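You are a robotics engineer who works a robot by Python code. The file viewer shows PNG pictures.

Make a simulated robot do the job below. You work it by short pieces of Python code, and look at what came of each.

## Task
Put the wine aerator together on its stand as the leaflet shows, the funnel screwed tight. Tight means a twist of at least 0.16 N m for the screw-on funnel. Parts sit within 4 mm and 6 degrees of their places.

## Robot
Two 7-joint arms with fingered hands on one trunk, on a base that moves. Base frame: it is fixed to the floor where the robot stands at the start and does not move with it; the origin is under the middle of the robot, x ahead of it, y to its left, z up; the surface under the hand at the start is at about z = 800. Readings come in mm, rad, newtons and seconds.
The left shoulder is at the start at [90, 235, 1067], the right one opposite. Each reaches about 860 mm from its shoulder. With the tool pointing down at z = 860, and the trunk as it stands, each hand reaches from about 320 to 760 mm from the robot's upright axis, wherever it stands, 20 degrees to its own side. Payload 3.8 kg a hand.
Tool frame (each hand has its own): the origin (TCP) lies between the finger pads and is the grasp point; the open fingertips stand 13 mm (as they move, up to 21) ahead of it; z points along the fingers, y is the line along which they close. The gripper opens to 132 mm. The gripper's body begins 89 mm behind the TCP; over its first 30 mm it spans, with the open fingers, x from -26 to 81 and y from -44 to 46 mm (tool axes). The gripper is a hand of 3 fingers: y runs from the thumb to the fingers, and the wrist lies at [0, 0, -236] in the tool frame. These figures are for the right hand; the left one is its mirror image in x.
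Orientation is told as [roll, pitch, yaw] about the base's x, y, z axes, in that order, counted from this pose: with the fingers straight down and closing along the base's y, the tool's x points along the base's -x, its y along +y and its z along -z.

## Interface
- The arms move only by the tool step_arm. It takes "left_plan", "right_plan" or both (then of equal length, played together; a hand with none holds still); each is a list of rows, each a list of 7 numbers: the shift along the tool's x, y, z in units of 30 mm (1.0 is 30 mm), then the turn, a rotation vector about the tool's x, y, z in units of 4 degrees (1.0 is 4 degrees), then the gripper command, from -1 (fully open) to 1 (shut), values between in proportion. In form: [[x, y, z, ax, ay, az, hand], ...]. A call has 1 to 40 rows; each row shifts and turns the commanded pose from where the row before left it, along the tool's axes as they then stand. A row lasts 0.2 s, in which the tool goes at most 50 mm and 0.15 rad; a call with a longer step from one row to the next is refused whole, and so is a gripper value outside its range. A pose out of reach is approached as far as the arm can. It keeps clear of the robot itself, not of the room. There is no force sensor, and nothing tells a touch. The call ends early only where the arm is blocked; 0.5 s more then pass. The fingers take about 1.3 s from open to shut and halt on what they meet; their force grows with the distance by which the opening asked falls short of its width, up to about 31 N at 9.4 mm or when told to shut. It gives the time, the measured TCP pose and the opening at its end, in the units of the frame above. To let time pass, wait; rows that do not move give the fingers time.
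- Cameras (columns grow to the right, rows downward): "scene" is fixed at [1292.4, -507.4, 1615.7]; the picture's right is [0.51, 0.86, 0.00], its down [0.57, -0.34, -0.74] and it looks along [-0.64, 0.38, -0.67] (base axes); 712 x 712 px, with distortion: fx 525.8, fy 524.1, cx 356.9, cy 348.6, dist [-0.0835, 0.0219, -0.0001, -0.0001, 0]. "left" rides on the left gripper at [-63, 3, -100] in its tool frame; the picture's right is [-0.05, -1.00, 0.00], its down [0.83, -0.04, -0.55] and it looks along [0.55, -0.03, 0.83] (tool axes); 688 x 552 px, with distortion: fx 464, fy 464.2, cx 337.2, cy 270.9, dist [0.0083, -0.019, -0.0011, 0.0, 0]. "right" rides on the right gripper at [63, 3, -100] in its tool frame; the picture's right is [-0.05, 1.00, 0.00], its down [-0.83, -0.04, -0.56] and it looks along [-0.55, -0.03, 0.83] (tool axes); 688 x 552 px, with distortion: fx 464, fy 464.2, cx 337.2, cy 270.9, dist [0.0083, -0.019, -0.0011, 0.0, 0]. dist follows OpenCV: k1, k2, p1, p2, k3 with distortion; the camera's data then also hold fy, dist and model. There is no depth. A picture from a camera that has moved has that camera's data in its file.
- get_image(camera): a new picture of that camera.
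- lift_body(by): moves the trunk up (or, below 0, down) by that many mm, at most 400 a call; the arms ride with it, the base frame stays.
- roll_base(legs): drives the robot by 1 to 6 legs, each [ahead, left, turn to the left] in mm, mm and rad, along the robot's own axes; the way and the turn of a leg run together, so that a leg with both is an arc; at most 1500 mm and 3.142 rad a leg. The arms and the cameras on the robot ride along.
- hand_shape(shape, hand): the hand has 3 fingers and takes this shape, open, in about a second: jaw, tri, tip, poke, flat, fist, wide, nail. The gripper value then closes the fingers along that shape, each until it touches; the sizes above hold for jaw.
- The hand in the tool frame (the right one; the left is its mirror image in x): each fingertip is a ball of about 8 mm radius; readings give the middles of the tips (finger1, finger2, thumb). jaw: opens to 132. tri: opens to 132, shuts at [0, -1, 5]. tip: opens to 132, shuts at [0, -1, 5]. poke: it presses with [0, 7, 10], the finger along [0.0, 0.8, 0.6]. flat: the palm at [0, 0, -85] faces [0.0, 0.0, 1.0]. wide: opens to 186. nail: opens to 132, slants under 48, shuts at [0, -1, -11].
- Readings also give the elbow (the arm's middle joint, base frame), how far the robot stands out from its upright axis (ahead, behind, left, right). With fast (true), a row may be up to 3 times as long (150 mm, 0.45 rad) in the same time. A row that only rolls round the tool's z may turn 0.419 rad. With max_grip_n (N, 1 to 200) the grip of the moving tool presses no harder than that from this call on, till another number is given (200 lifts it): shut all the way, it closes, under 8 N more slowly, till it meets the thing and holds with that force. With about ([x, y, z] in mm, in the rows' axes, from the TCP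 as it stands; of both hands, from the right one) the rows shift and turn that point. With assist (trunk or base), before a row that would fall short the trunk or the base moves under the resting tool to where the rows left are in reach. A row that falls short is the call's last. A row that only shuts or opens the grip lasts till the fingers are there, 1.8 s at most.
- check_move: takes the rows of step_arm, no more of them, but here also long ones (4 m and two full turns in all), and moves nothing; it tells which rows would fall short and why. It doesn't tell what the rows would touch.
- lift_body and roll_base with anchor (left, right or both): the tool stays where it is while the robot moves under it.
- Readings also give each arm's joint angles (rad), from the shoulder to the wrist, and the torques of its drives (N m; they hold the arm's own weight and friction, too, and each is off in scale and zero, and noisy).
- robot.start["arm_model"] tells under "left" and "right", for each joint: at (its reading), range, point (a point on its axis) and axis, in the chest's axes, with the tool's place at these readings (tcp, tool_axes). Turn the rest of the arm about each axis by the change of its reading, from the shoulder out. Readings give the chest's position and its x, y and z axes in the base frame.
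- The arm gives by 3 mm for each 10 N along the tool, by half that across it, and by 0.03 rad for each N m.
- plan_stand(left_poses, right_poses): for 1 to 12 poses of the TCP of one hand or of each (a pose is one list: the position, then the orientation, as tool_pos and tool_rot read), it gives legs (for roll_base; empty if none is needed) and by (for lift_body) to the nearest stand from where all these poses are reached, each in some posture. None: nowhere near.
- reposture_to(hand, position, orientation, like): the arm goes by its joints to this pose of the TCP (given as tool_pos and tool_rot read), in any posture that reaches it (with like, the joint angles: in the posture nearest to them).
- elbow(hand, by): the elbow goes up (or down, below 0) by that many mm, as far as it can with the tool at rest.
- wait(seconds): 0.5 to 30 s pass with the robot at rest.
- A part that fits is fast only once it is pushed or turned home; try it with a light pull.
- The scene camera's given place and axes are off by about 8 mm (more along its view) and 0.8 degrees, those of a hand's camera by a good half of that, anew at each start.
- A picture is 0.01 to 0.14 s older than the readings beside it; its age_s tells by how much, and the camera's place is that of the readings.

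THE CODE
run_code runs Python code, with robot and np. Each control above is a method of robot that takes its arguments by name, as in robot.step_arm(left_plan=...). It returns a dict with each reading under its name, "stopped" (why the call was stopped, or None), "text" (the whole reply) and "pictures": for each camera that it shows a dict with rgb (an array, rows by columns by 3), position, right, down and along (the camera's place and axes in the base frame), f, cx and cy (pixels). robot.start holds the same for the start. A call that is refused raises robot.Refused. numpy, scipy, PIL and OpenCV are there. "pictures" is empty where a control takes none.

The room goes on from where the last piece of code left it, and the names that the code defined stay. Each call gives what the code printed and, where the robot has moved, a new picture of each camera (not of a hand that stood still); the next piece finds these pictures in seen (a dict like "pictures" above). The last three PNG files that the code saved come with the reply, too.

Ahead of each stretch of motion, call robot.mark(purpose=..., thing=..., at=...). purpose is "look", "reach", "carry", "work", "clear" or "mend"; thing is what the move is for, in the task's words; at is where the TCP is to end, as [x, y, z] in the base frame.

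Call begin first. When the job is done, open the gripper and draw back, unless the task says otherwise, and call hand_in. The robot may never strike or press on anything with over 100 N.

Request:
begin()

```text
The code runs in /workdir/runs/start0.
clock: 0.0
left_tool_pos: [359.4, 343.9, 1067.6]
left_tool_rot: [-0.001, -0.001, 0.0]
left_gripper_width: 131.9
left_shape: jaw
left_fingertips: [[-12.1, 73.9, 5.3], [12.4, 73.5, 5.1], [0.4, -75.6, 4.4]]
left_joint angles: [1.831, 1.812, -0.641, 2.04, -0.995, 2.011, -0.679]
left_joint torques: [7.0, 3.77, 4.51, -2.46, -0.14, -0.07, 0.02]
left_elbow: [175.7, 528.7, 1165.1]
right_tool_pos: [371.0, 27.6, 1089.0]
right_tool_rot: [-0.001, 0.0, 0.001]
right_gripper_width: 131.7
right_shape: jaw
right_fingertips: [[12.5, 74.1, 5.0], [-12.1, 73.9, 5.8], [-0.4, -75.3, 4.2]]
right_joint angles: [2.323, 0.607, -0.874, 1.686, 1.976, -2.011, 0.188]
right_joint torques: [13.39, 3.46, 6.94, 0.74, 0.02, 0.19, -0.06]
right_elbow: [394.9, -237.0, 1189.2]
trunk travel left (down, up): [-364.0, 117.0]
robot x, y, heading: [1.8, 0.1, 0.0]
stands out: [460.0, 280.0, 602.0, 310.0]
chest position: [43.0, 0.7, 1062.7]
chest axes: [[0.8845, 0.0, -0.4666], [0.0, 1.0, 0.0], [0.4666, 0.0, 0.8845]]
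at 0 s; pictures: scene, right, left
```

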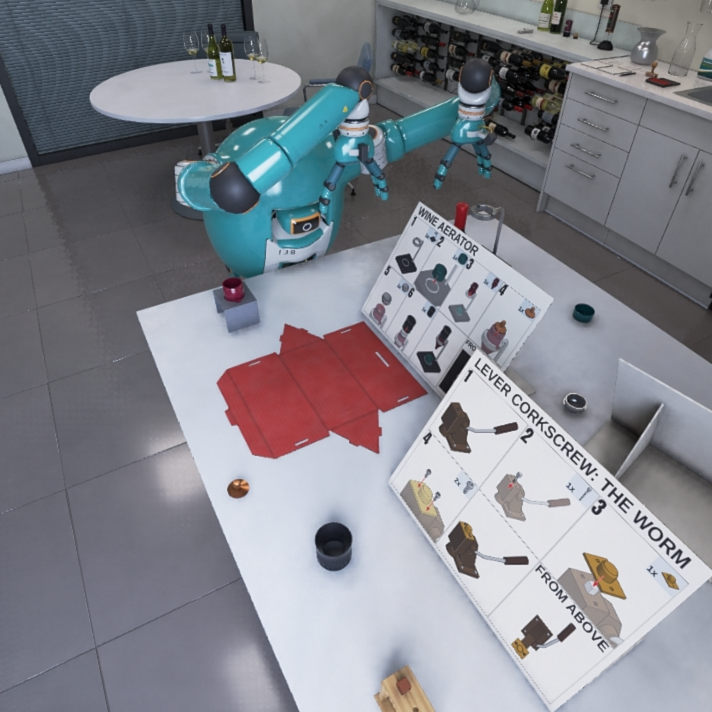

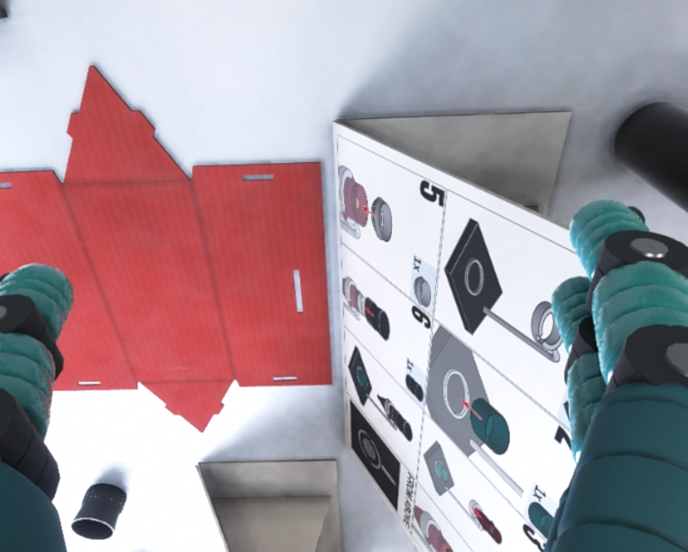

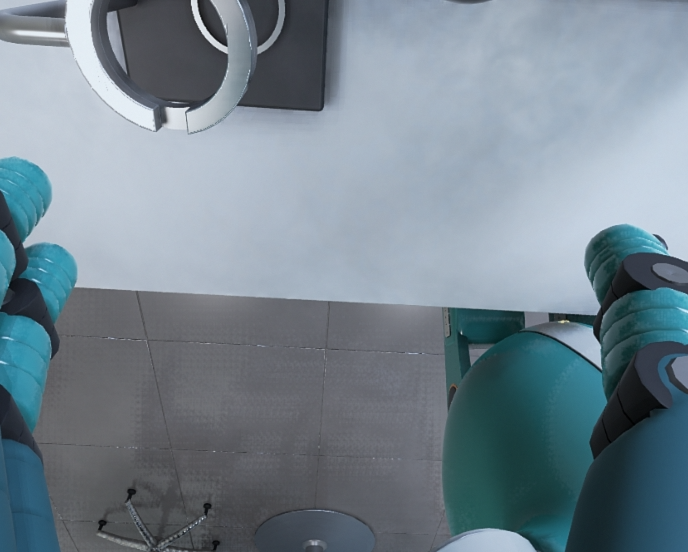

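```python
import numpy as np, cv2, os
from PIL import Image
print(os.getcwd())
S=robot.start
print(S.keys())
for k,v in S['pictures'].items():
    print(k,{a:(b if a!='rgb' else b.shape) for a,b in v.items()})
print(S['arm_model'])
def crop(rgb,x0,y0,x1,y1,s,name):
    im=Image.fromarray(rgb[y0:y1,x0:x1]).resize((int((x1-x0)*s),int((y1-y0)*s)),Image.LANCZOS); im.save(name); return im
sc=S['pictures']['scene']['rgb']
crop(sc,350,190,570,410,5,'a.png')
crop(sc,190,250,290,350,6,'b.png')
crop(sc,430,180,712,460,4,'c.png')
```

```text
/workdir/runs/start0
dict_keys(['stopped', 'text', 'clock', 'left_tool_pos', 'left_tool_rot', 'left_gripper_width', 'left_shape', 'left_fingertips', 'left_joint angles', 'left_joint torques', 'left_elbow', 'right_tool_pos', 'right_tool_rot', 'right_gripper_width', 'right_shape', 'right_fingertips', 'right_joint angles', 'right_joint torques', 'right_elbow', 'trunk travel left (down, up)', 'robot x, y, heading', 'stands out', 'chest position', 'chest axes', 'pictures', 'arm_model'])
scene {'position': array([1292.4, -507.4, 1615.7]), 'right': array([0.511 , 0.8596, 0.    ]), 'down': array([ 0.5744, -0.3414, -0.744 ]), 'along': array([-0.6395,  0.3801, -0.6682]), 'f': 525.8, 'cx': 356.9, 'cy': 348.6, 'fy': 524.1, 'dist': array([-0.0835,  0.0219, -0.0001, -0.0001,  0.    ]), 'model': 'radial', 'age_s': 0.024, 'rgb': (712, 712, 3)}
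right {'position': array([ 307.3,   29.9, 1190.3]), 'right': array([5.200e-02, 9.986e-01, 3.000e-04]), 'down': array([ 0.8315, -0.0434,  0.5539]), 'along': array([ 0.5532, -0.0286, -0.8326]), 'f': 464.0, 'cx': 337.2, 'cy': 270.9, 'fy': 464.2, 'dist': array([ 0.0083, -0.019 , -0.0011,  0.    ,  0.    ]), 'model': 'radial', 'age_s': 0.05, 'rgb': (552, 688, 3)}
left {'position': array([ 421.6,  346.8, 1169.7]), 'right': array([ 0.054 , -0.9985,  0.0014]), 'down': array([-0.8313, -0.0442,  0.5541]), 'along': array([-0.5533, -0.0311, -0.8325]), 'f': 464.0, 'cx': 337.2, 'cy': 270.9, 'fy': 464.2, 'dist': array([ 0.0083, -0.019 , -0.0011,  0.    ,  0.    ]), 'model': 'radial', 'age_s': 0.025, 'rgb': (552, 688, 3)}
{'left': {'at': [1.82998, 1.81095, -0.63984, 2.03994, -0.99554, 2.00992, -0.67876], 'range': [[-1.15192, 2.96706], [-0.40143, 2.56563], [-2.56563, 2.56563], [0.03491, 2.51327], [-2.86234, 2.86234], [-2.00713, 2.00713], [-3.00197, 3.00197]], 'point': [[20.0, 173.9, 0.0], [39.7, 235.3, 24.5], [45.3, 327.1, 54.4], [69.3, 532.2, 150.2], [104.8, 486.1, 231.2], [166.3, 343.5, 361.0], [192.0, 343.5, 312.4]], 'axis': [[0.0, -0.9553, -0.2955], [-0.2564, -0.2856, 0.9234], [-0.0578, -0.9491, -0.3096], [0.9271, 0.0641, -0.3694], [-0.3043, 0.7042, -0.6415], [0.6881, 0.6282, 0.3632], [-0.4668, 0.0001, 0.8844]], 'slides': [False, False, False, False, False, False, False], 'tcp': [276.7, 343.5, 152.0], 'tool_axes': [[-0.8844, -0.0005, -0.4668], [-0.0004, 1.0, -0.0003], [0.4668, -0.0001, -0.8844]]}, 'right': {'at': [2.32373, 0.60703, -0.87476, 1.68686, 1.97606, -2.00992, 0.18797], 'range': [[-1.15192, 2.96706], [-0.40143, 2.56563], [-2.56563, 2.56563], [0.03491, 2.51327], [-2.86234, 2.86234], [-2.00713, 2.00713], [-3.00197, 3.00197]], 'point': [[20.0, -173.9, 0.0], [34.9, -232.8, 32.8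], [102.2, -242.1, 101.7], [251.2, -237.6, 273.7], [237.5, -152.7, 324.2], [167.1, 27.2, 384.4], [192.8, 27.2, 335.7]], 'axis': [[0.0, -0.9553, 0.2955], [0.6838, -0.2156, -0.6971], [0.6955, -0.096, 0.712], [-0.6661, -0.4575, 0.589], [-0.3479, 0.8892, 0.2972], [0.8689, 0.1868, 0.4584], [0.4666, 0.0, -0.8844]], 'slides': [False, False, False, False, False, False, False], 'tcp': [277.4, 27.2, 175.3], 'tool_axes': [[-0.8844, 0.0, -0.4666], [0.0, 1.0, 0.0], [0.4666, 0.0, -0.8844]]}}
at 0 s; pictures: a.png, b.png, c.png
```

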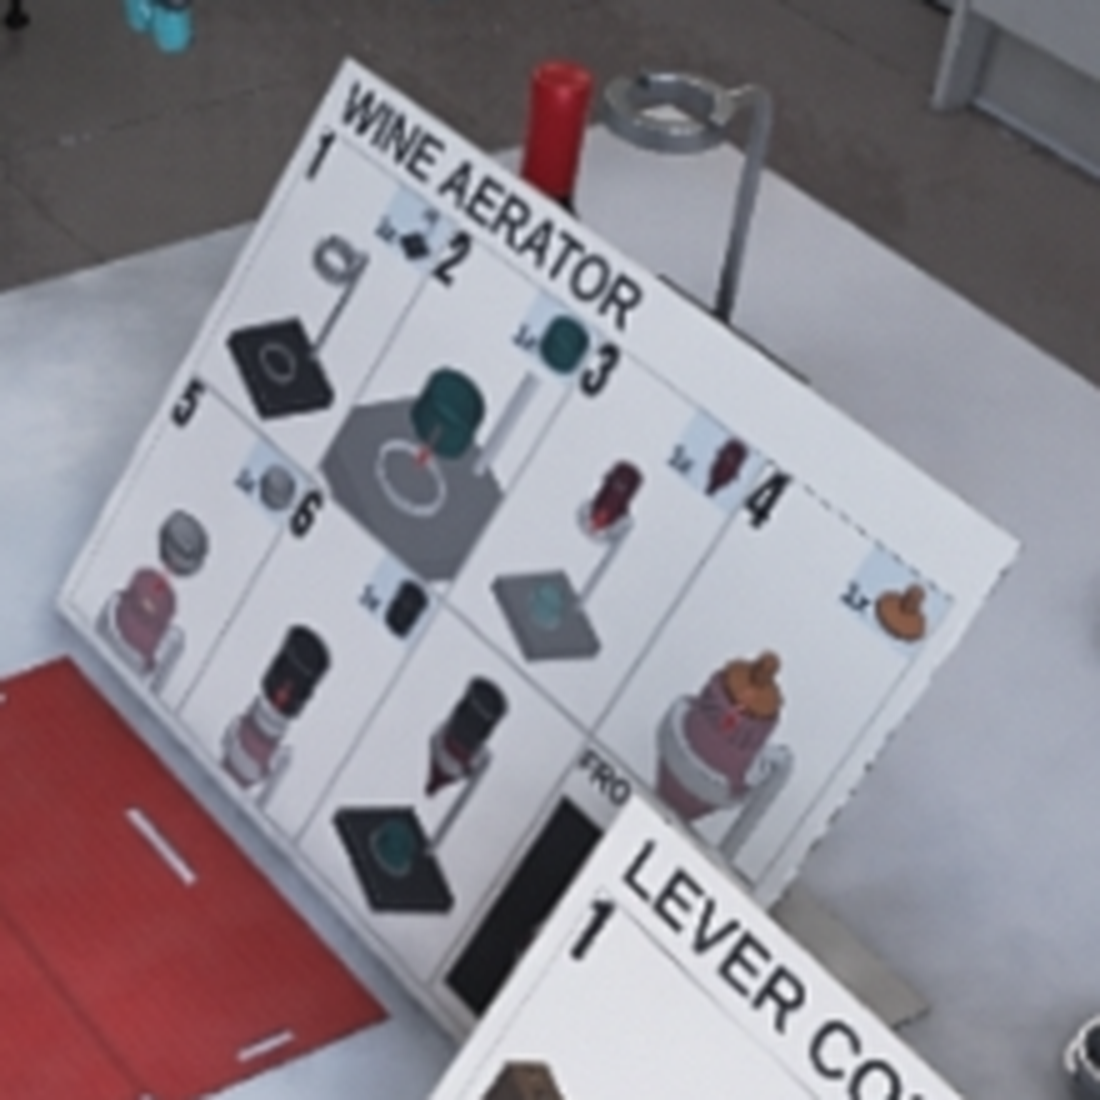

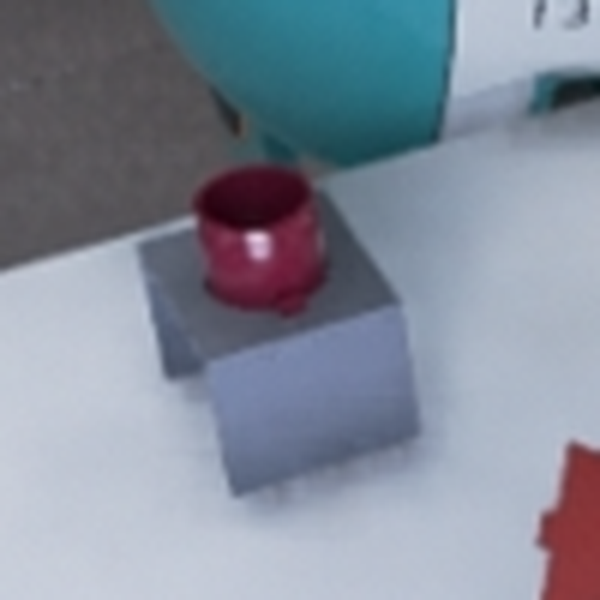

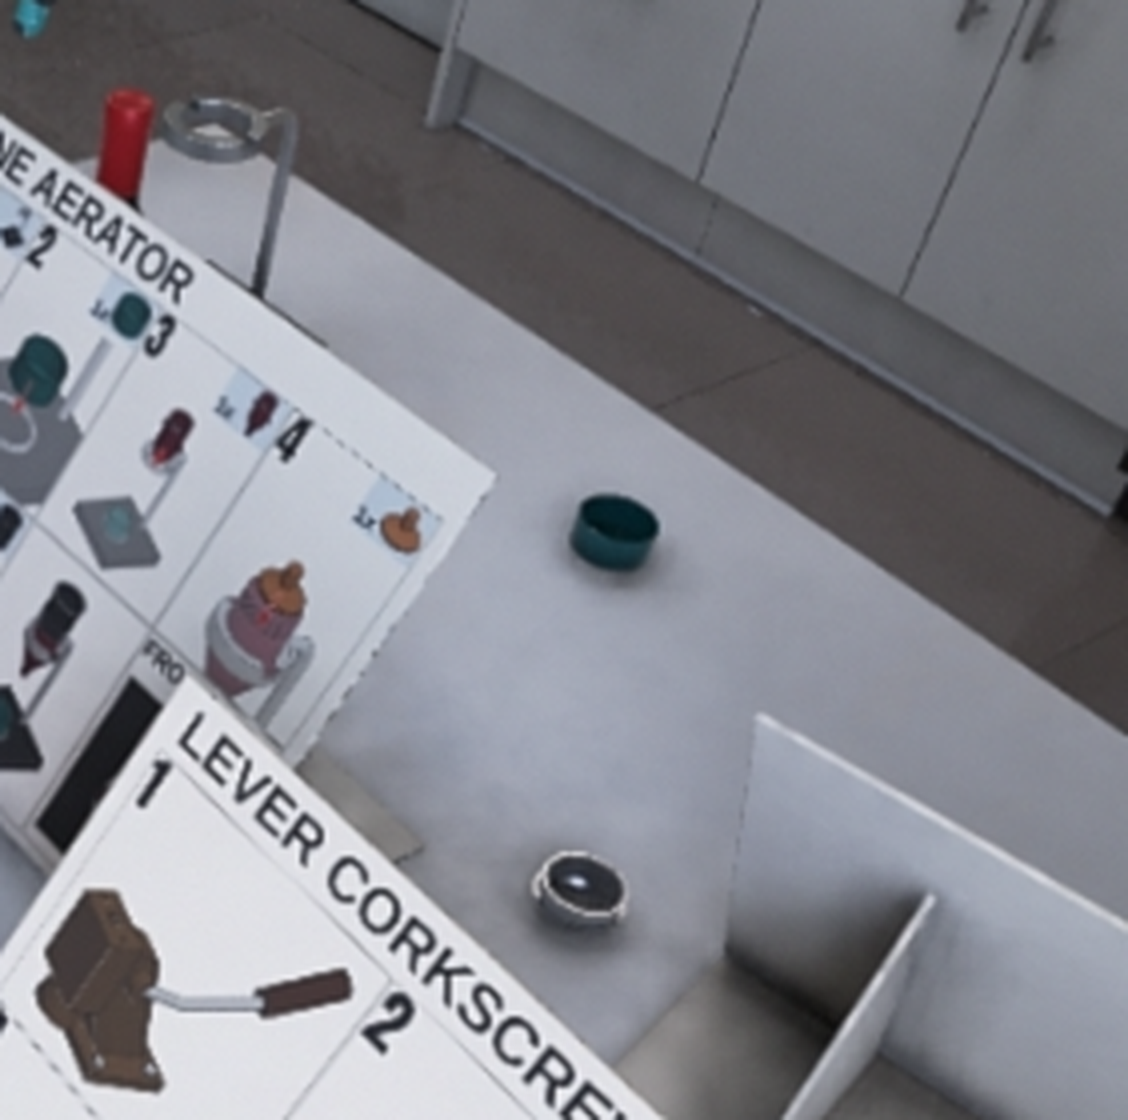

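```python
from scipy.spatial.transform import Rotation as Rot
def camK(c): return np.array([[c['f'],0,c['cx']],[0,c['fy'],c['cy']],[0,0,1.]])
def camR(c): return np.array([c['right'],c['down'],c['along']])
def ray(c,u,v):
    p=cv2.undistortPoints(np.array([[[u,v]]],float),camK(c),np.array(c['dist'],float))[0,0]
    d=camR(c).T@np.array([p[0],p[1],1.]); return d/np.linalg.norm(d)
def onz(c,u,v,z):
    d=ray(c,u,v); o=np.array(c['position']); return o+d*(z-o[2])/d[2]
def proj(c,P):
    P=np.atleast_2d(np.array(P,float)); Q=(P-np.array(c['position']))@camR(c).T
    uv,_=cv2.projectPoints(Q,np.zeros(3),np.zeros(3),camK(c),np.array(c['dist'],float)); return uv[:,0,:]
def tri(obs):
    A=np.zeros((3,3));b=np.zeros(3)
    for c,u,v in obs:
        d=ray(c,u,v);M=np.eye(3)-np.outer(d,d);A+=M;b+=M@np.array(c['position'])
    P=np.linalg.solve(A,b)
    return P,[np.round(proj(c,P)[0]-[u,v],1) for c,u,v in obs]
P0=S['pictures']; cs=P0['scene']; cr=P0['right']; cl=P0['left']
np.set_printoptions(precision=1,suppress=True)
for n,(u,v),z in [('cup',(583,316),800),('sieve',(574,405),805),('diff',(238,489),805),('funnel',(334,557),800),('holder',(240,325),800),('body',(233,284),880),('tabcorner',(137,311),800),('tc2',(500,220),800),('edge',(298,711),800),('leafletBL',(362,313),800),('leaf2BL',(388,483),800),('leaf2BR',(550,711),800),('wood',(405,690),820)]:
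    print(n,onz(cs,u,v,z))
print('ring',tri([(cs,483,211),(cl,162,48)]))
print('leaflet corner',tri([(cs,362,313),(cr,334,122)]))
print('red tip',tri([(cs,286,323),(cr,92,65)]))
print('red tip2',tri([(cs,380,453),(cr,203,432)]))
print('funnel',tri([(cs,333,538),(cr,94,527)]))
crop(sc,210,460,370,590,7,'a.png')
Image.fromarray(np.rot90(cr['rgb'],1).copy()).crop((100,60,552,370)).resize((452*3,310*3),Image.LANCZOS).save('b.png')
crop(cl['rgb'],0,0,400,200,3,'c.png')
```

```text
cup [698.1 513.1 800. ]
sieve [900.3 253.2 805. ]
diff [ 732.3 -422.2  805. ]
funnel [ 929.6 -335.   800. ]
holder [ 290.3 -245.7  800. ]
body [ 229.9 -228.1  880. ]
tabcorner [  99.3 -454.1  800. ]
tc2 [210.6 675.6 800. ]
edge [1098.5 -484.   800. ]
leafletBL [402.8  36.2 800. ]
leaf2BL [ 855.3 -181.9  800. ]
leaf2BR [1274.8 -194.3  800. ]
wood [1153.9 -350.1  820. ]
ring (array([391. , 409.6, 980.2]), [array([0.2, 0. ]), array([1.4, 1.1])])
leaflet corner (array([415.9,  24.6, 812.9]), [array([-1.3,  0.2]), array([3.5, 1.7])])
red tip (array([ 362.2, -154.1,  818.8]), [array([-0.5, -0.1]), array([1.7, 0.8])])
red tip2 (array([ 797.4, -165. ,  811.6]), [array([-1.1,  0.2]), array([1.5, 0.6])])
funnel (array([ 927.9, -333.6,  859.4]), [array([0.1, 0. ]), array([-0.1, -0. ])])
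at 0 s; pictures: a.png, b.png, c.png
```

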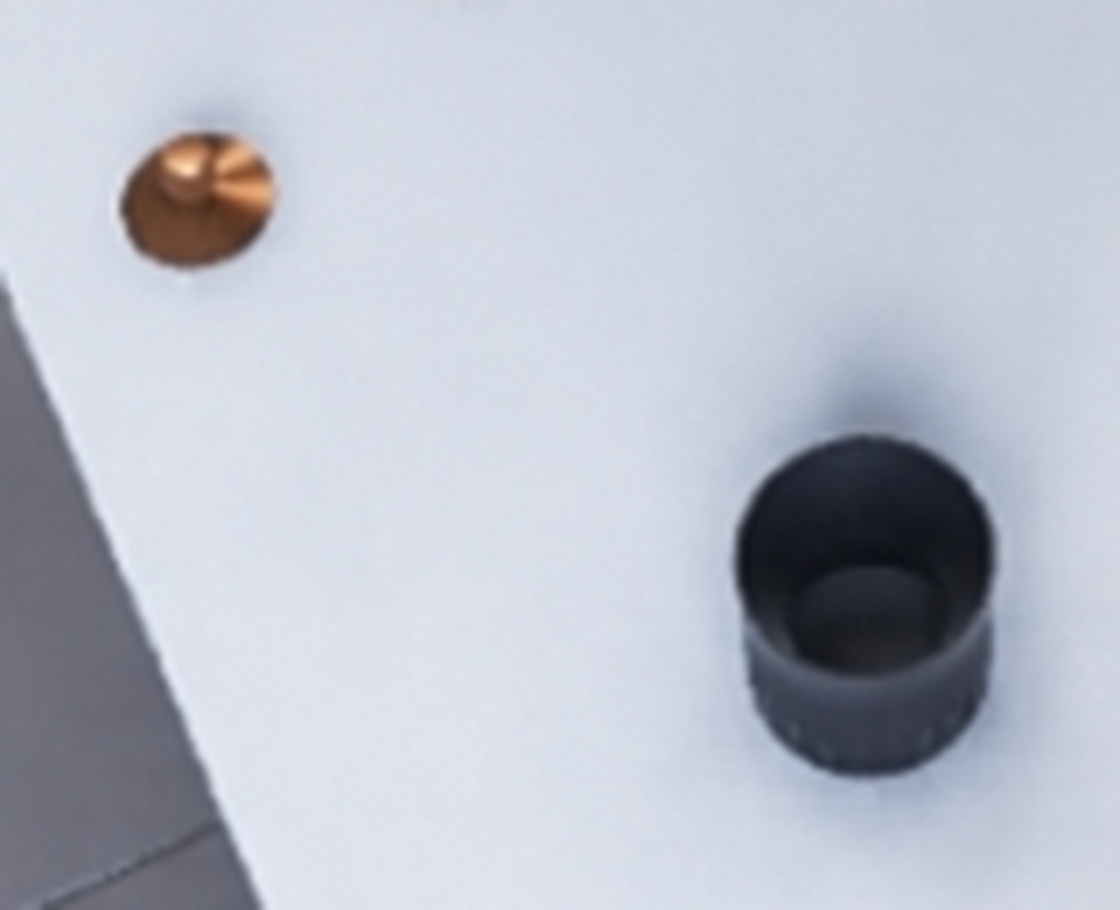

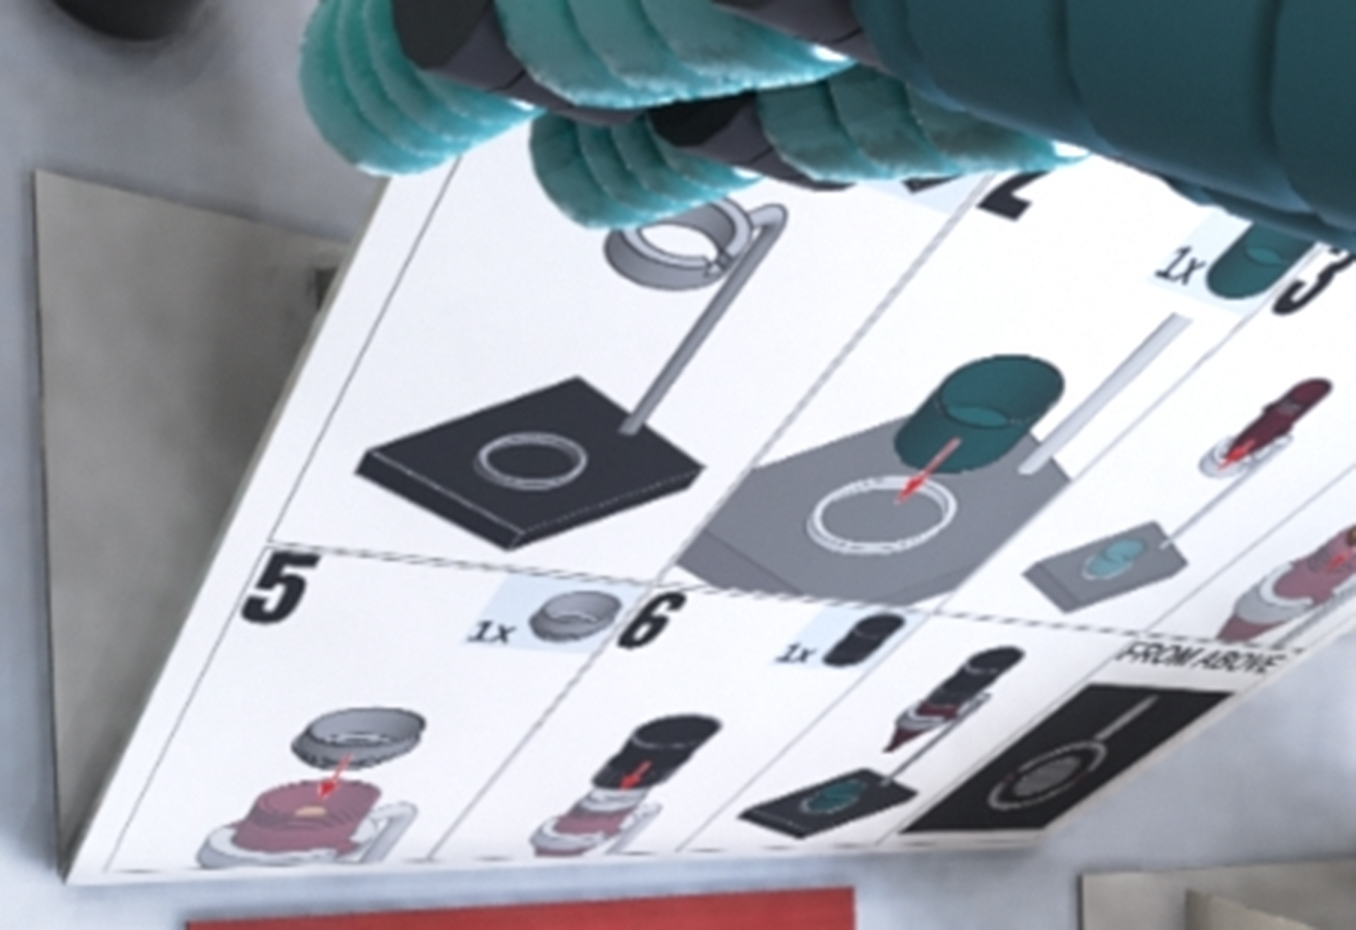

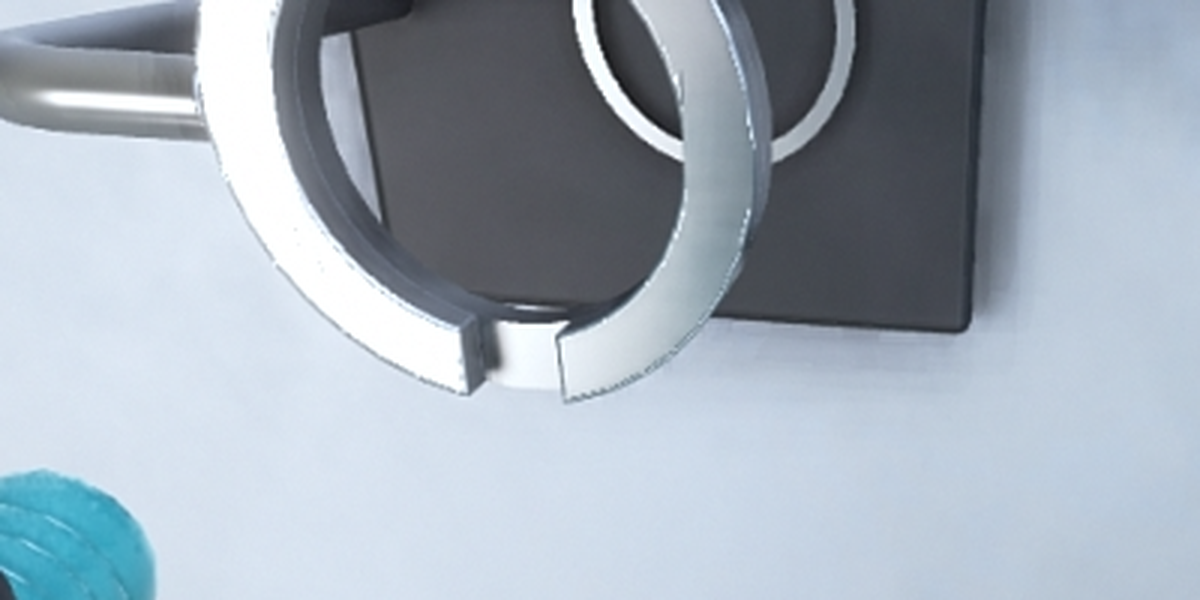

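```python
for u,v in [(80,288),(250,297),(440,306),(590,314)]: print('edge L',onz(cl,u,v,800),onz(cl,u,v,810))
for u,v in [(137,311),(215,289),(300,265),(398,236),(466,217),(497,221),(600,287),(711,365),(200,467),(298,711)]: print('edge S',(u,v),onz(cs,u,v,800),onz(cs,u,v,810))
print('base corner',onz(cl,323,110,812), onz(cl,323,110,822))
print('bottle',tri([(cs,462,204),(cl,466,0)]), onz(cr,640,135,810))
for z in (1000,1050,1100): print(z,onz(cs,462,204,z),onz(cs,419,202,z),onz(cs,553,298,z),onz(cs,477,349,z),onz(cs,620,358,z))
print('foot',onz(cr,570,111,808),onz(cr,334,122,808),onz(cr,338,460,808),onz(cr,198,463,808))
crop(sc,300,100,520,230,5,'a.png')
crop(sc,440,190,520,270,12,'b.png')
crop(sc,555,295,605,425,8,'c.png')
import inspect
print([m for m in dir(robot) if not m.startswith('_')])
for nm,p,h in [('cup',[698,513,830],'l'),('sieve',[900,253,830],'l'),('diff',[732,-422,830],'r'),('funnel',[928,-334,860],'r'),('body',[240,-235,880],'r'),('ring',[391,410,1050],'l'),('ring',[391,410,1050],'r')]:
    kw={('left_poses' if h=='l' else 'right_poses'):[p+[0,0,0]]}
    try: print(nm,h,robot.plan_stand(**kw))
    except Exception as e: print(nm,e)
```

```text
edge L [142.2 583.5 800. ] [149.8 577.1 810. ]
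edge L [140.2 417.8 800. ] [147.8 415.9 810. ]
edge L [138.9 227.2 800. ] [146.6 230.5 810. ]
edge L [136.6  72.5 800. ] [144.3  79.9 810. ]
edge S (137, 311) [  99.3 -454.1  800. ] [ 113.9 -454.7  810. ]
edge S (215, 289) [ 111.3 -247.7  800. ] [ 125.8 -250.9  810. ]
edge S (300, 265) [123.6  -0.3 800. ] [138.   -6.5 810. ]
edge S (398, 236) [130.2 330.1 800. ] [144.4 319.9 810. ]
edge S (466, 217) [139.6 591.9 800. ] [153.7 578.4 810. ]
edge S (497, 221) [210.8 662.3 800. ] [224.1 648.  810. ]
edge S (600, 287) [633.9 656.  800. ] [641.9 641.7 810. ]
edge S (711, 365) [981.5 634.7 800. ] [985.3 620.7 810. ]
edge S (200, 467) [ 647.7 -466.   800. ] [ 655.7 -466.5  810. ]
edge S (298, 711) [1098.5 -484.   800. ] [1100.9 -484.3  810. ]
base corner [328.2 351.9 812. ] [330.8 351.8 822. ]
bottle (array([ 414.2,  312.5, 1033.4]), [array([0.5, 0.2]), array([2.9, 4.9])]) [438.9 273.1 810. ]
1000 [ 362.3  359.1 1000. ] [ 297.9  269.6 1000. ] [ 772.7  255.7 1000. ] [ 812.    23.9 1000. ] [ 960.2  226.7 1000. ]
1050 [ 437.8  288.7 1050. ] [ 378.7  206.5 1050. ] [ 814.9  193.7 1050. ] [ 851.   -19.3 1050. ] [ 987.1  167.1 1050. ]
1100 [ 513.3  218.3 1100. ] [ 459.4  143.4 1100. ] [ 857.1  131.8 1100. ] [ 890.   -62.4 1100. ] [1014.1  107.5 1100. ]
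foot [417.  211.8 808. ] [415.8  21.7 808. ] [869.4   1.8 808. ] [ 866.2 -189.5  808. ]
['Refused', 'start']
cup l {'stopped': None, 'text': 'legs: [[0.0, 300.0, 0.0], [0.0, 0.0, -0.524]]\nby: 0.0', 'legs': [[0.0, 300.0, 0.0], [0.0, 0.0, -0.524]], 'by': 0.0, 'pictures': {}}
sieve l {'stopped': None, 'text': 'legs: [[525.0, 750.0, 0.0], [0.0, 0.0, -1.571]]\nby: 0.0', 'legs': [[525.0, 750.0, 0.0], [0.0, 0.0, -1.571]], 'by': 0.0, 'pictures': {}}
diff r {'stopped': None, 'text': 'legs: [[450.0, -600.0, 0.0], [0.0, 0.0, 0.262]]\nby: 0.0', 'legs': [[450.0, -600.0, 0.0], [0.0, 0.0, 0.262]], 'by': 0.0, 'pictures': {}}
funnel r {'stopped': None, 'text': 'legs: [[525.0, -600.0, 0.0], [0.0, 0.0, 0.524]]\nby: 0.0', 'legs': [[525.0, -600.0, 0.0], [0.0, 0.0, 0.524]], 'by': 0.0, 'pictures': {}}
body r {'stopped': None, 'text': 'legs: [[-75.0, 0.0, 0.0]]\nby: 0.0', 'legs': [[-75.0, 0.0, 0.0]], 'by': 0.0, 'pictures': {}}
ring l {'stopped': None, 'text': 'legs: []\nby: 0.0', 'legs': [], 'by': 0.0, 'pictures': {}}
ring r {'stopped': None, 'text': 'legs: [[0.0, 300.0, 0.0]]\nby: 0.0', 'legs': [[0.0, 300.0, 0.0]], 'by': 0.0, 'pictures': {}}
at 0 s; pictures: scene, a.png, b.png, c.png
```

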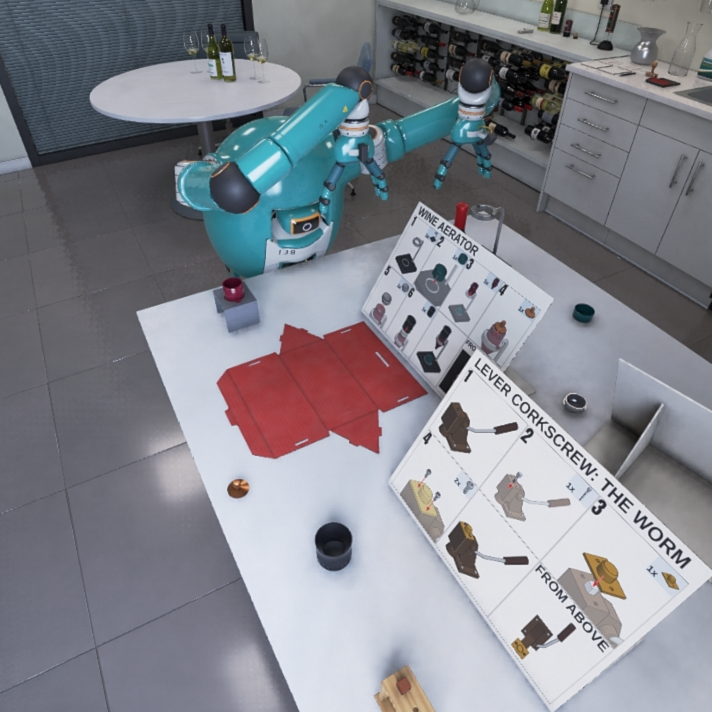

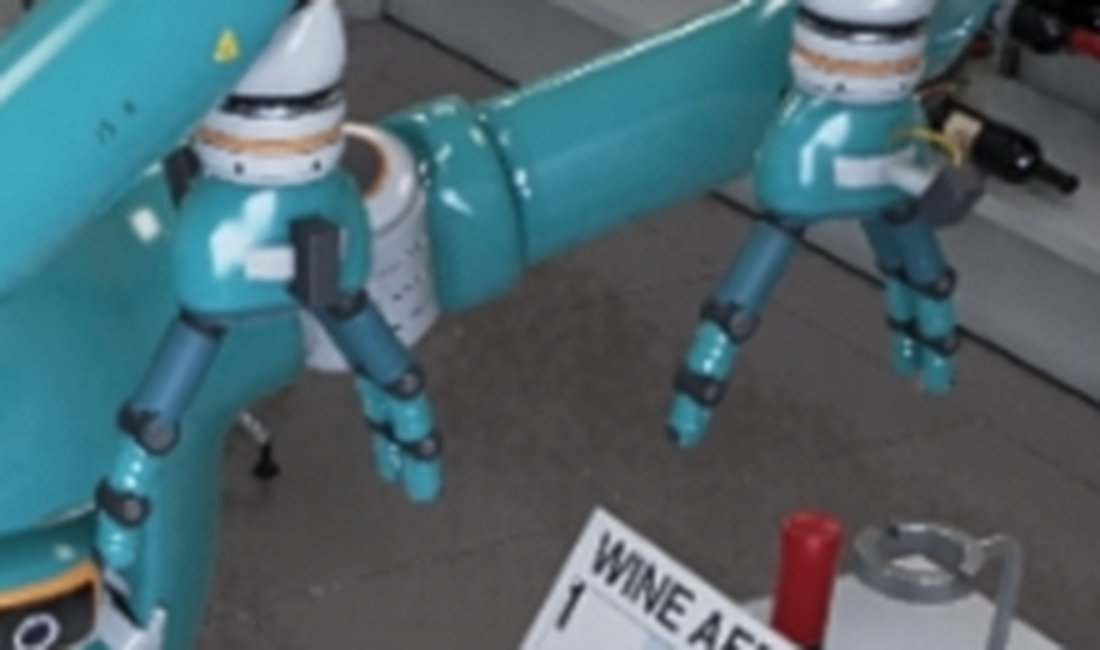

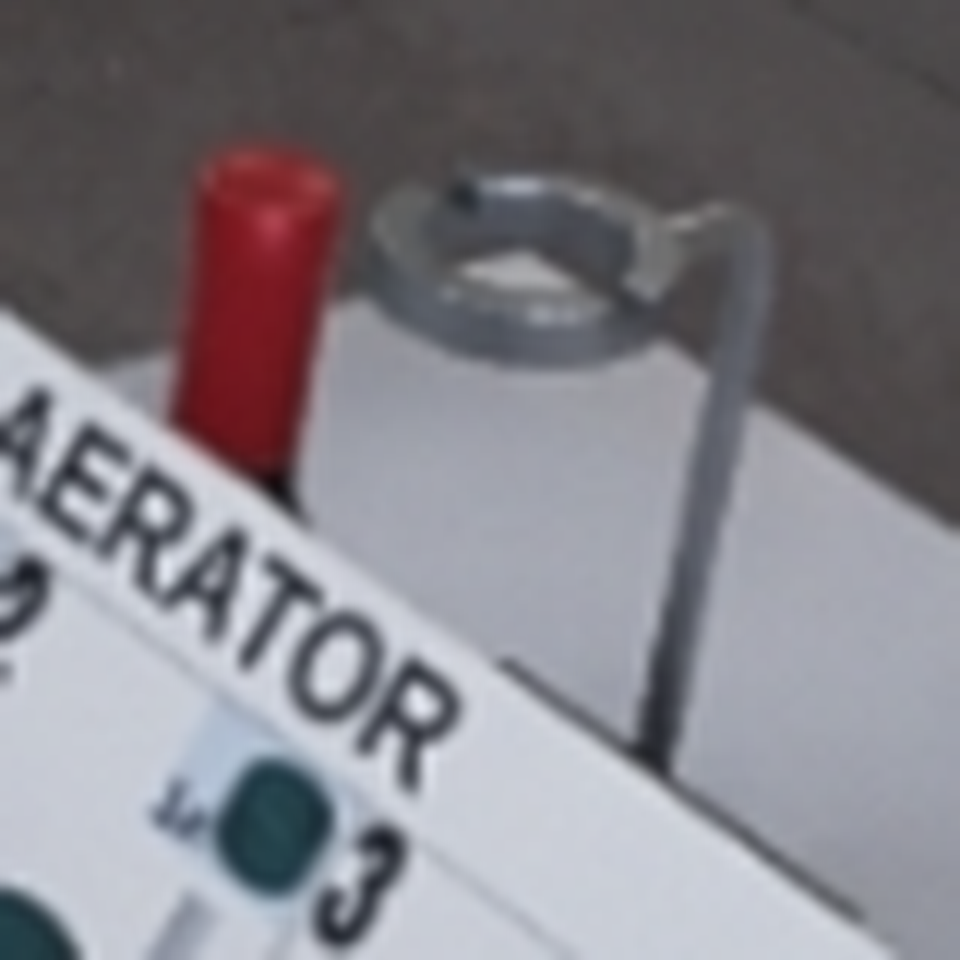

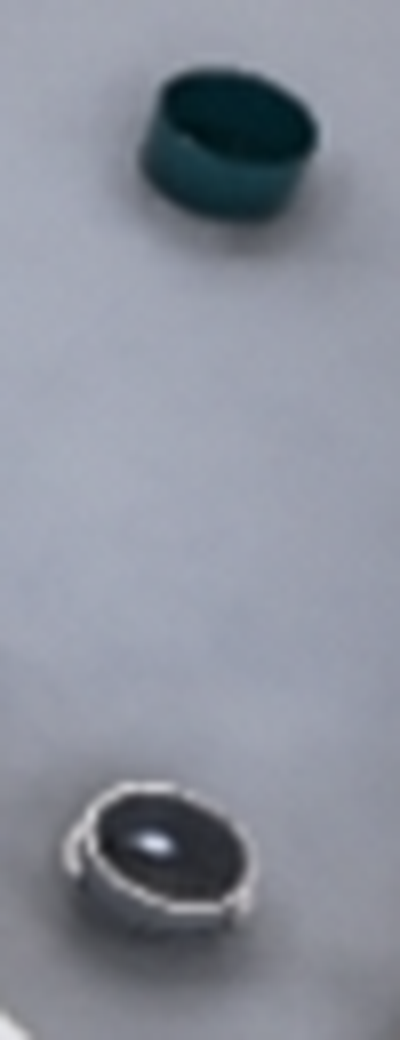

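```python
from PIL import ImageDraw
R0=np.diag([-1.,1,-1])
def Rm(rpy): return Rot.from_euler('xyz',rpy).as_matrix()@R0
def rpy(R): return Rot.from_matrix(R@R0).as_euler('xyz')
def pose(st,h): return np.array(st[h+'_tool_pos'],float),Rm(st[h+'_tool_rot'])
def tips(st,h):
    p,R=pose(st,h); return np.array(st[h+'_fingertips'])@R.T+p
def show(c,box,s,name,pts=None,lines=None,grid=None,gamma=None):
    x0,y0,x1,y1=box; a=c['rgb']
    if gamma: a=(255*(a/255.)**gamma).astype(np.uint8)
    im=Image.fromarray(a).crop(box).resize((int((x1-x0)*s),int((y1-y0)*s)),Image.BICUBIC)
    d=ImageDraw.Draw(im); f=lambda u,v:((u-x0+.5)*s,(v-y0+.5)*s)
    if grid:
        for u in range((x0//grid+1)*grid,x1,grid):
            X=f(u,0)[0]; d.line([(X,0),(X,10)],fill=(255,255,0)); d.text((X+2,10),str(u),fill=(255,255,0))
        for v in range((y0//grid+1)*grid,y1,grid):
            Y=f(0,v)[1]; d.line([(0,Y),(10,Y)],fill=(255,255,0)); d.text((12,Y-4),str(v),fill=(255,255,0))
    for u,v in (pts if pts is not None else []):
        X,Y=f(u,v); d.line([(X-5,Y),(X+5,Y)],fill=(255,0,0)); d.line([(X,Y-5),(X,Y+5)],fill=(255,0,0))
    cols=[(255,0,0),(0,255,0),(255,255,0),(255,0,255),(0,128,255)]
    for i,L in enumerate(lines or []):
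        d.line([f(u,v) for u,v in L],fill=cols[i%5])
    im.save(name); return im
def sph(c,P,r):
    o=np.array(c['position']); d=P-o; D=np.linalg.norm(d); d/=D
    a=np.cross(d,[0.3,0.1,1]);a/=np.linalg.norm(a);b=np.cross(d,a);t=np.linspace(0,2*np.pi,40)
    rr=r*D/np.sqrt(D*D-r*r)
    return proj(c,P+rr*(np.outer(np.cos(t),a)+np.outer(np.sin(t),b)))
def circ(C,r,n=72,ax=None):
    t=np.linspace(0,2*np.pi,n+1); return np.array(C,float)+r*np.c_[np.cos(t),np.sin(t),0*t]
show(cs,(300,100,520,230),5,'a.png',pts=proj(cs,[cl['position'],cr['position']]),lines=[sph(cs,P,8) for h in('left','right') for P in tips(S,h)])
show(cr,(0,150,688,420),2,'b.png',lines=[sph(cr,P,8) for P in tips(S,'right')])
show(cl,(0,120,688,390),2,'c.png',lines=[sph(cl,P,8) for P in tips(S,'left')])
for u,v in [(537,212),(600,252),(711,310),(375,100),(500,180)]: print('floor',onz(cs,u,v,0))
print('round table',onz(cs,200,121,750),onz(cs,300,82,750),onz(cs,90,100,750), onz(cl,315,510,0), onz(cl,130,495,0))
```

```text
floor [-811.6 2130.3    0. ]
floor [-256.4 2092.1    0. ]
floor [ 430.  2153.1    0. ]
floor [-3412.9  2502.9     0. ]
floor [-1312.9  2261.6     0. ]
round table [-1400.1   183.1   750. ] [-1768.    915.8   750. ] [-2128.3  -234.5   750. ] [-1683.8   333.8    -0. ] [-1606.1  1162.1     0. ]
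at 0 s; pictures: a.png, b.png, c.png
```

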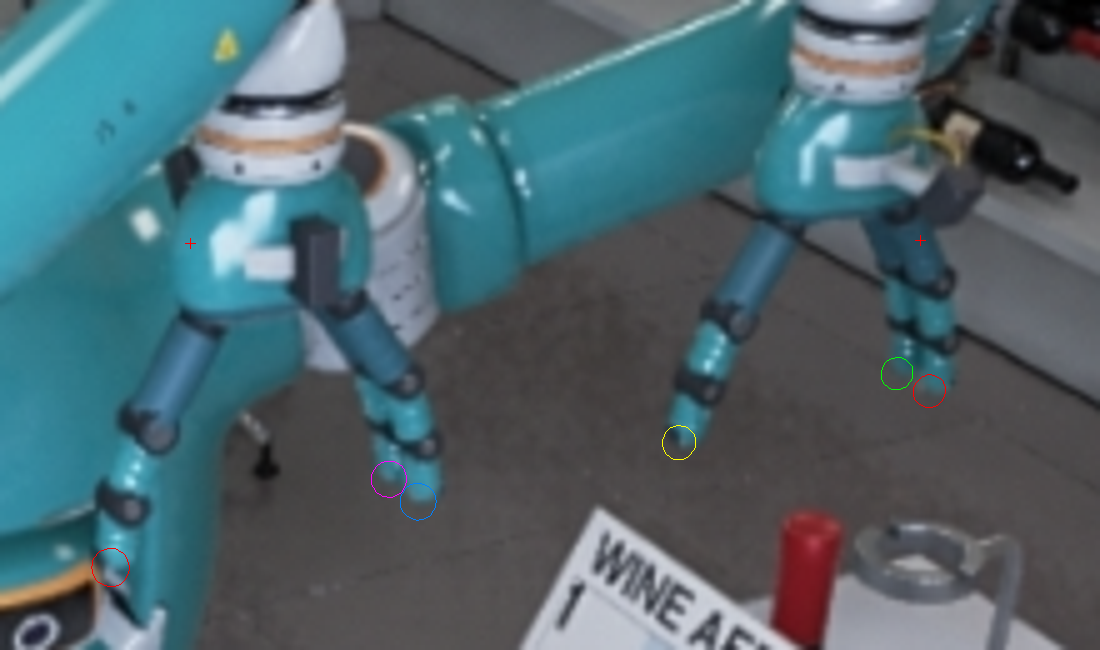

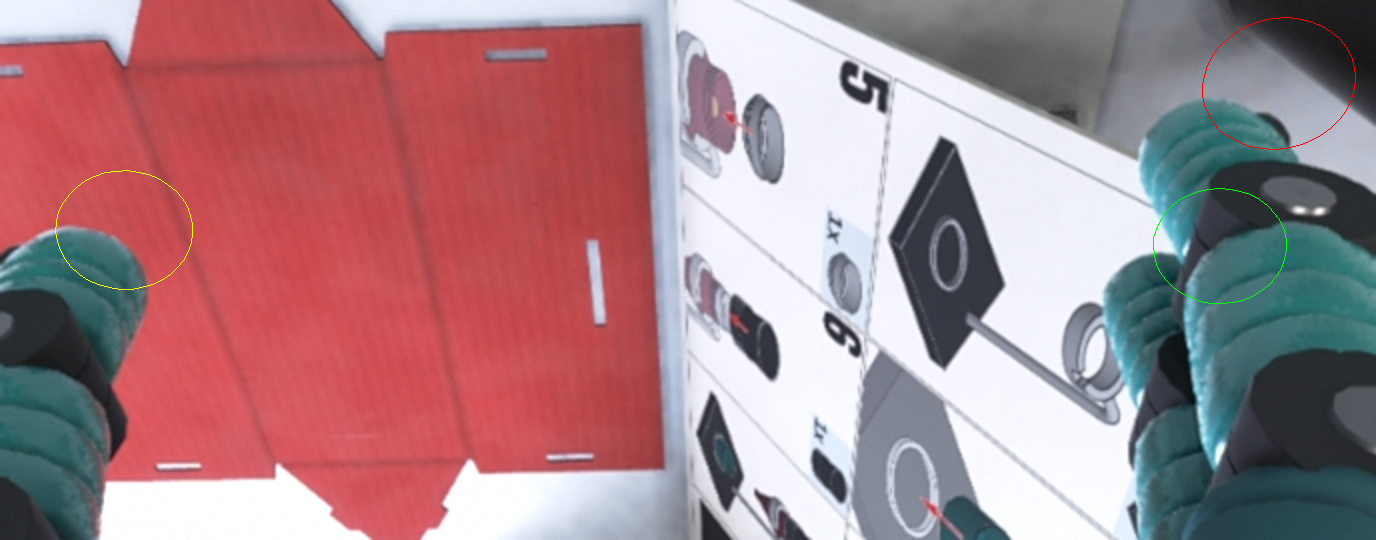

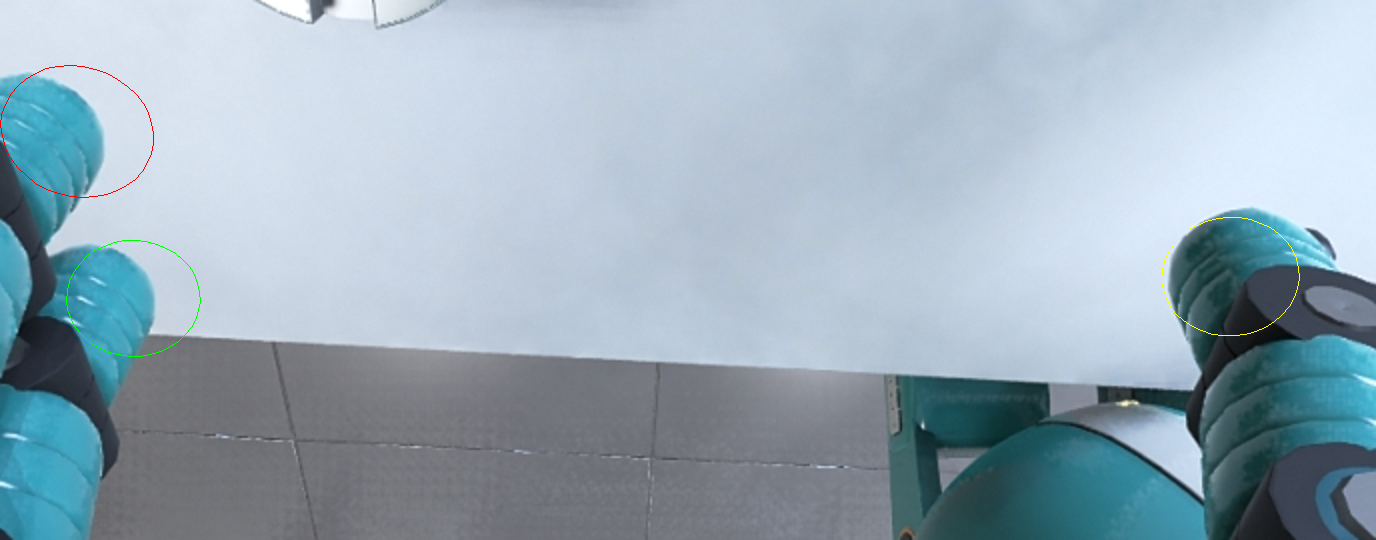

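```python
from scipy.optimize import least_squares
from scipy.ndimage import map_coordinates, gaussian_filter
def tealedge(c,ctr,angs,r0=15,r1=50):
    a=c['rgb'].astype(float); g=gaussian_filter((a[...,1]+a[...,2])/2-a[...,0],0.7)
    out=[]
    for t in np.radians(angs):
        rs=np.arange(r0,r1,0.25); u=ctr[0]+rs*np.cos(t); v=ctr[1]+rs*np.sin(t)
        s=map_coordinates(g,[v,u],order=1,mode='nearest'); d=-np.gradient(gaussian_filter(s,2)); i=np.argmax(d); out.append((u[i],v[i]))
    return np.array(out)
ER=[tealedge(cr,(607,233),range(160,300,8)),tealedge(cr,(584,306),range(160,270,8)),tealedge(cr,(41,294),range(245,385,8))]
EL=[tealedge(cl,(15,189),range(260,385,8)),tealedge(cl,(44,271),range(255,385,8)),tealedge(cl,(619,255),range(160,300,8))]
show(cr,(0,150,688,420),2,'b.png',pts=np.vstack(ER))
show(cl,(0,120,688,390),2,'c.png',pts=np.vstack(EL))
def adj(c,x):
    # x: shift (camera axes, mm), rotation (camera axes, deg)
    Rc=camR(c); d=dict(c); d['position']=np.array(c['position'])+Rc.T@x[:3]
    Rn=Rot.from_rotvec(np.radians(x[3:6])).as_matrix().T@Rc
    d['right'],d['down'],d['along']=Rn; return d
def rays(c,E):
    p=cv2.undistortPoints(np.array(E,float).reshape(-1,1,2),camK(c),np.array(c['dist'],float))[:,0]
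    d=np.c_[p,np.ones(len(p))]@camR(c); return d/np.linalg.norm(d,axis=1)[:,None]
def sphres(c,E,P,r):
    d=rays(c,E); w=P-c['position']; return np.linalg.norm(np.cross(d,w),axis=1)-r
nomt={'right':np.array([[12.3,73.9,5.2],[-12.2,73.8,5.3],[0,-75.4,4.3]]),'left':np.array([[-12.3,73.9,5.2],[12.2,73.8,5.3],[0,-75.4,4.3]])}
for h,c,E in(('right',cr,ER),('left',cl,EL)):
    p,R=pose(S,h); T=nomt[h]@R.T+p
    print(h,'cam in tool',np.round(R.T@(c['position']-p),2),np.round(camR(c)@R,4).tolist())
    def f(x):
        c2=adj(c,x); return np.r_[np.concatenate([sphres(c2,e,P,x[6]) for e,P in zip(E,T)])/0.5,x[:3]/5,x[3:6]/0.45,(x[6]-8)/0.5]
    r=least_squares(f,np.r_[np.zeros(6),8],loss='soft_l1'); print(h,np.round(r.x,2).tolist(),np.std(r.fun[:-7])*.5)
```

```text
right cam in tool [  63.7    2.3 -101.3] [[-0.053, 0.9985, -0.0013], [-0.8315, -0.0448, -0.5539], [-0.5532, -0.0283, 0.8326]]
right [5.16, -8.79, -1.86, -0.07, 0.65, -0.36, 7.86] 0.2673982914037514
left cam in tool [ -62.3    2.8 -102. ] [[-0.054, -0.9985, -0.0003], [0.8307, -0.0448, -0.5549], [0.5541, -0.0303, 0.832]]
left [5.06, -1.85, 7.14, -0.29, -1.01, 0.44, 8.26] 0.4933942662326927
at 0 s; pictures: b.png, c.png
```

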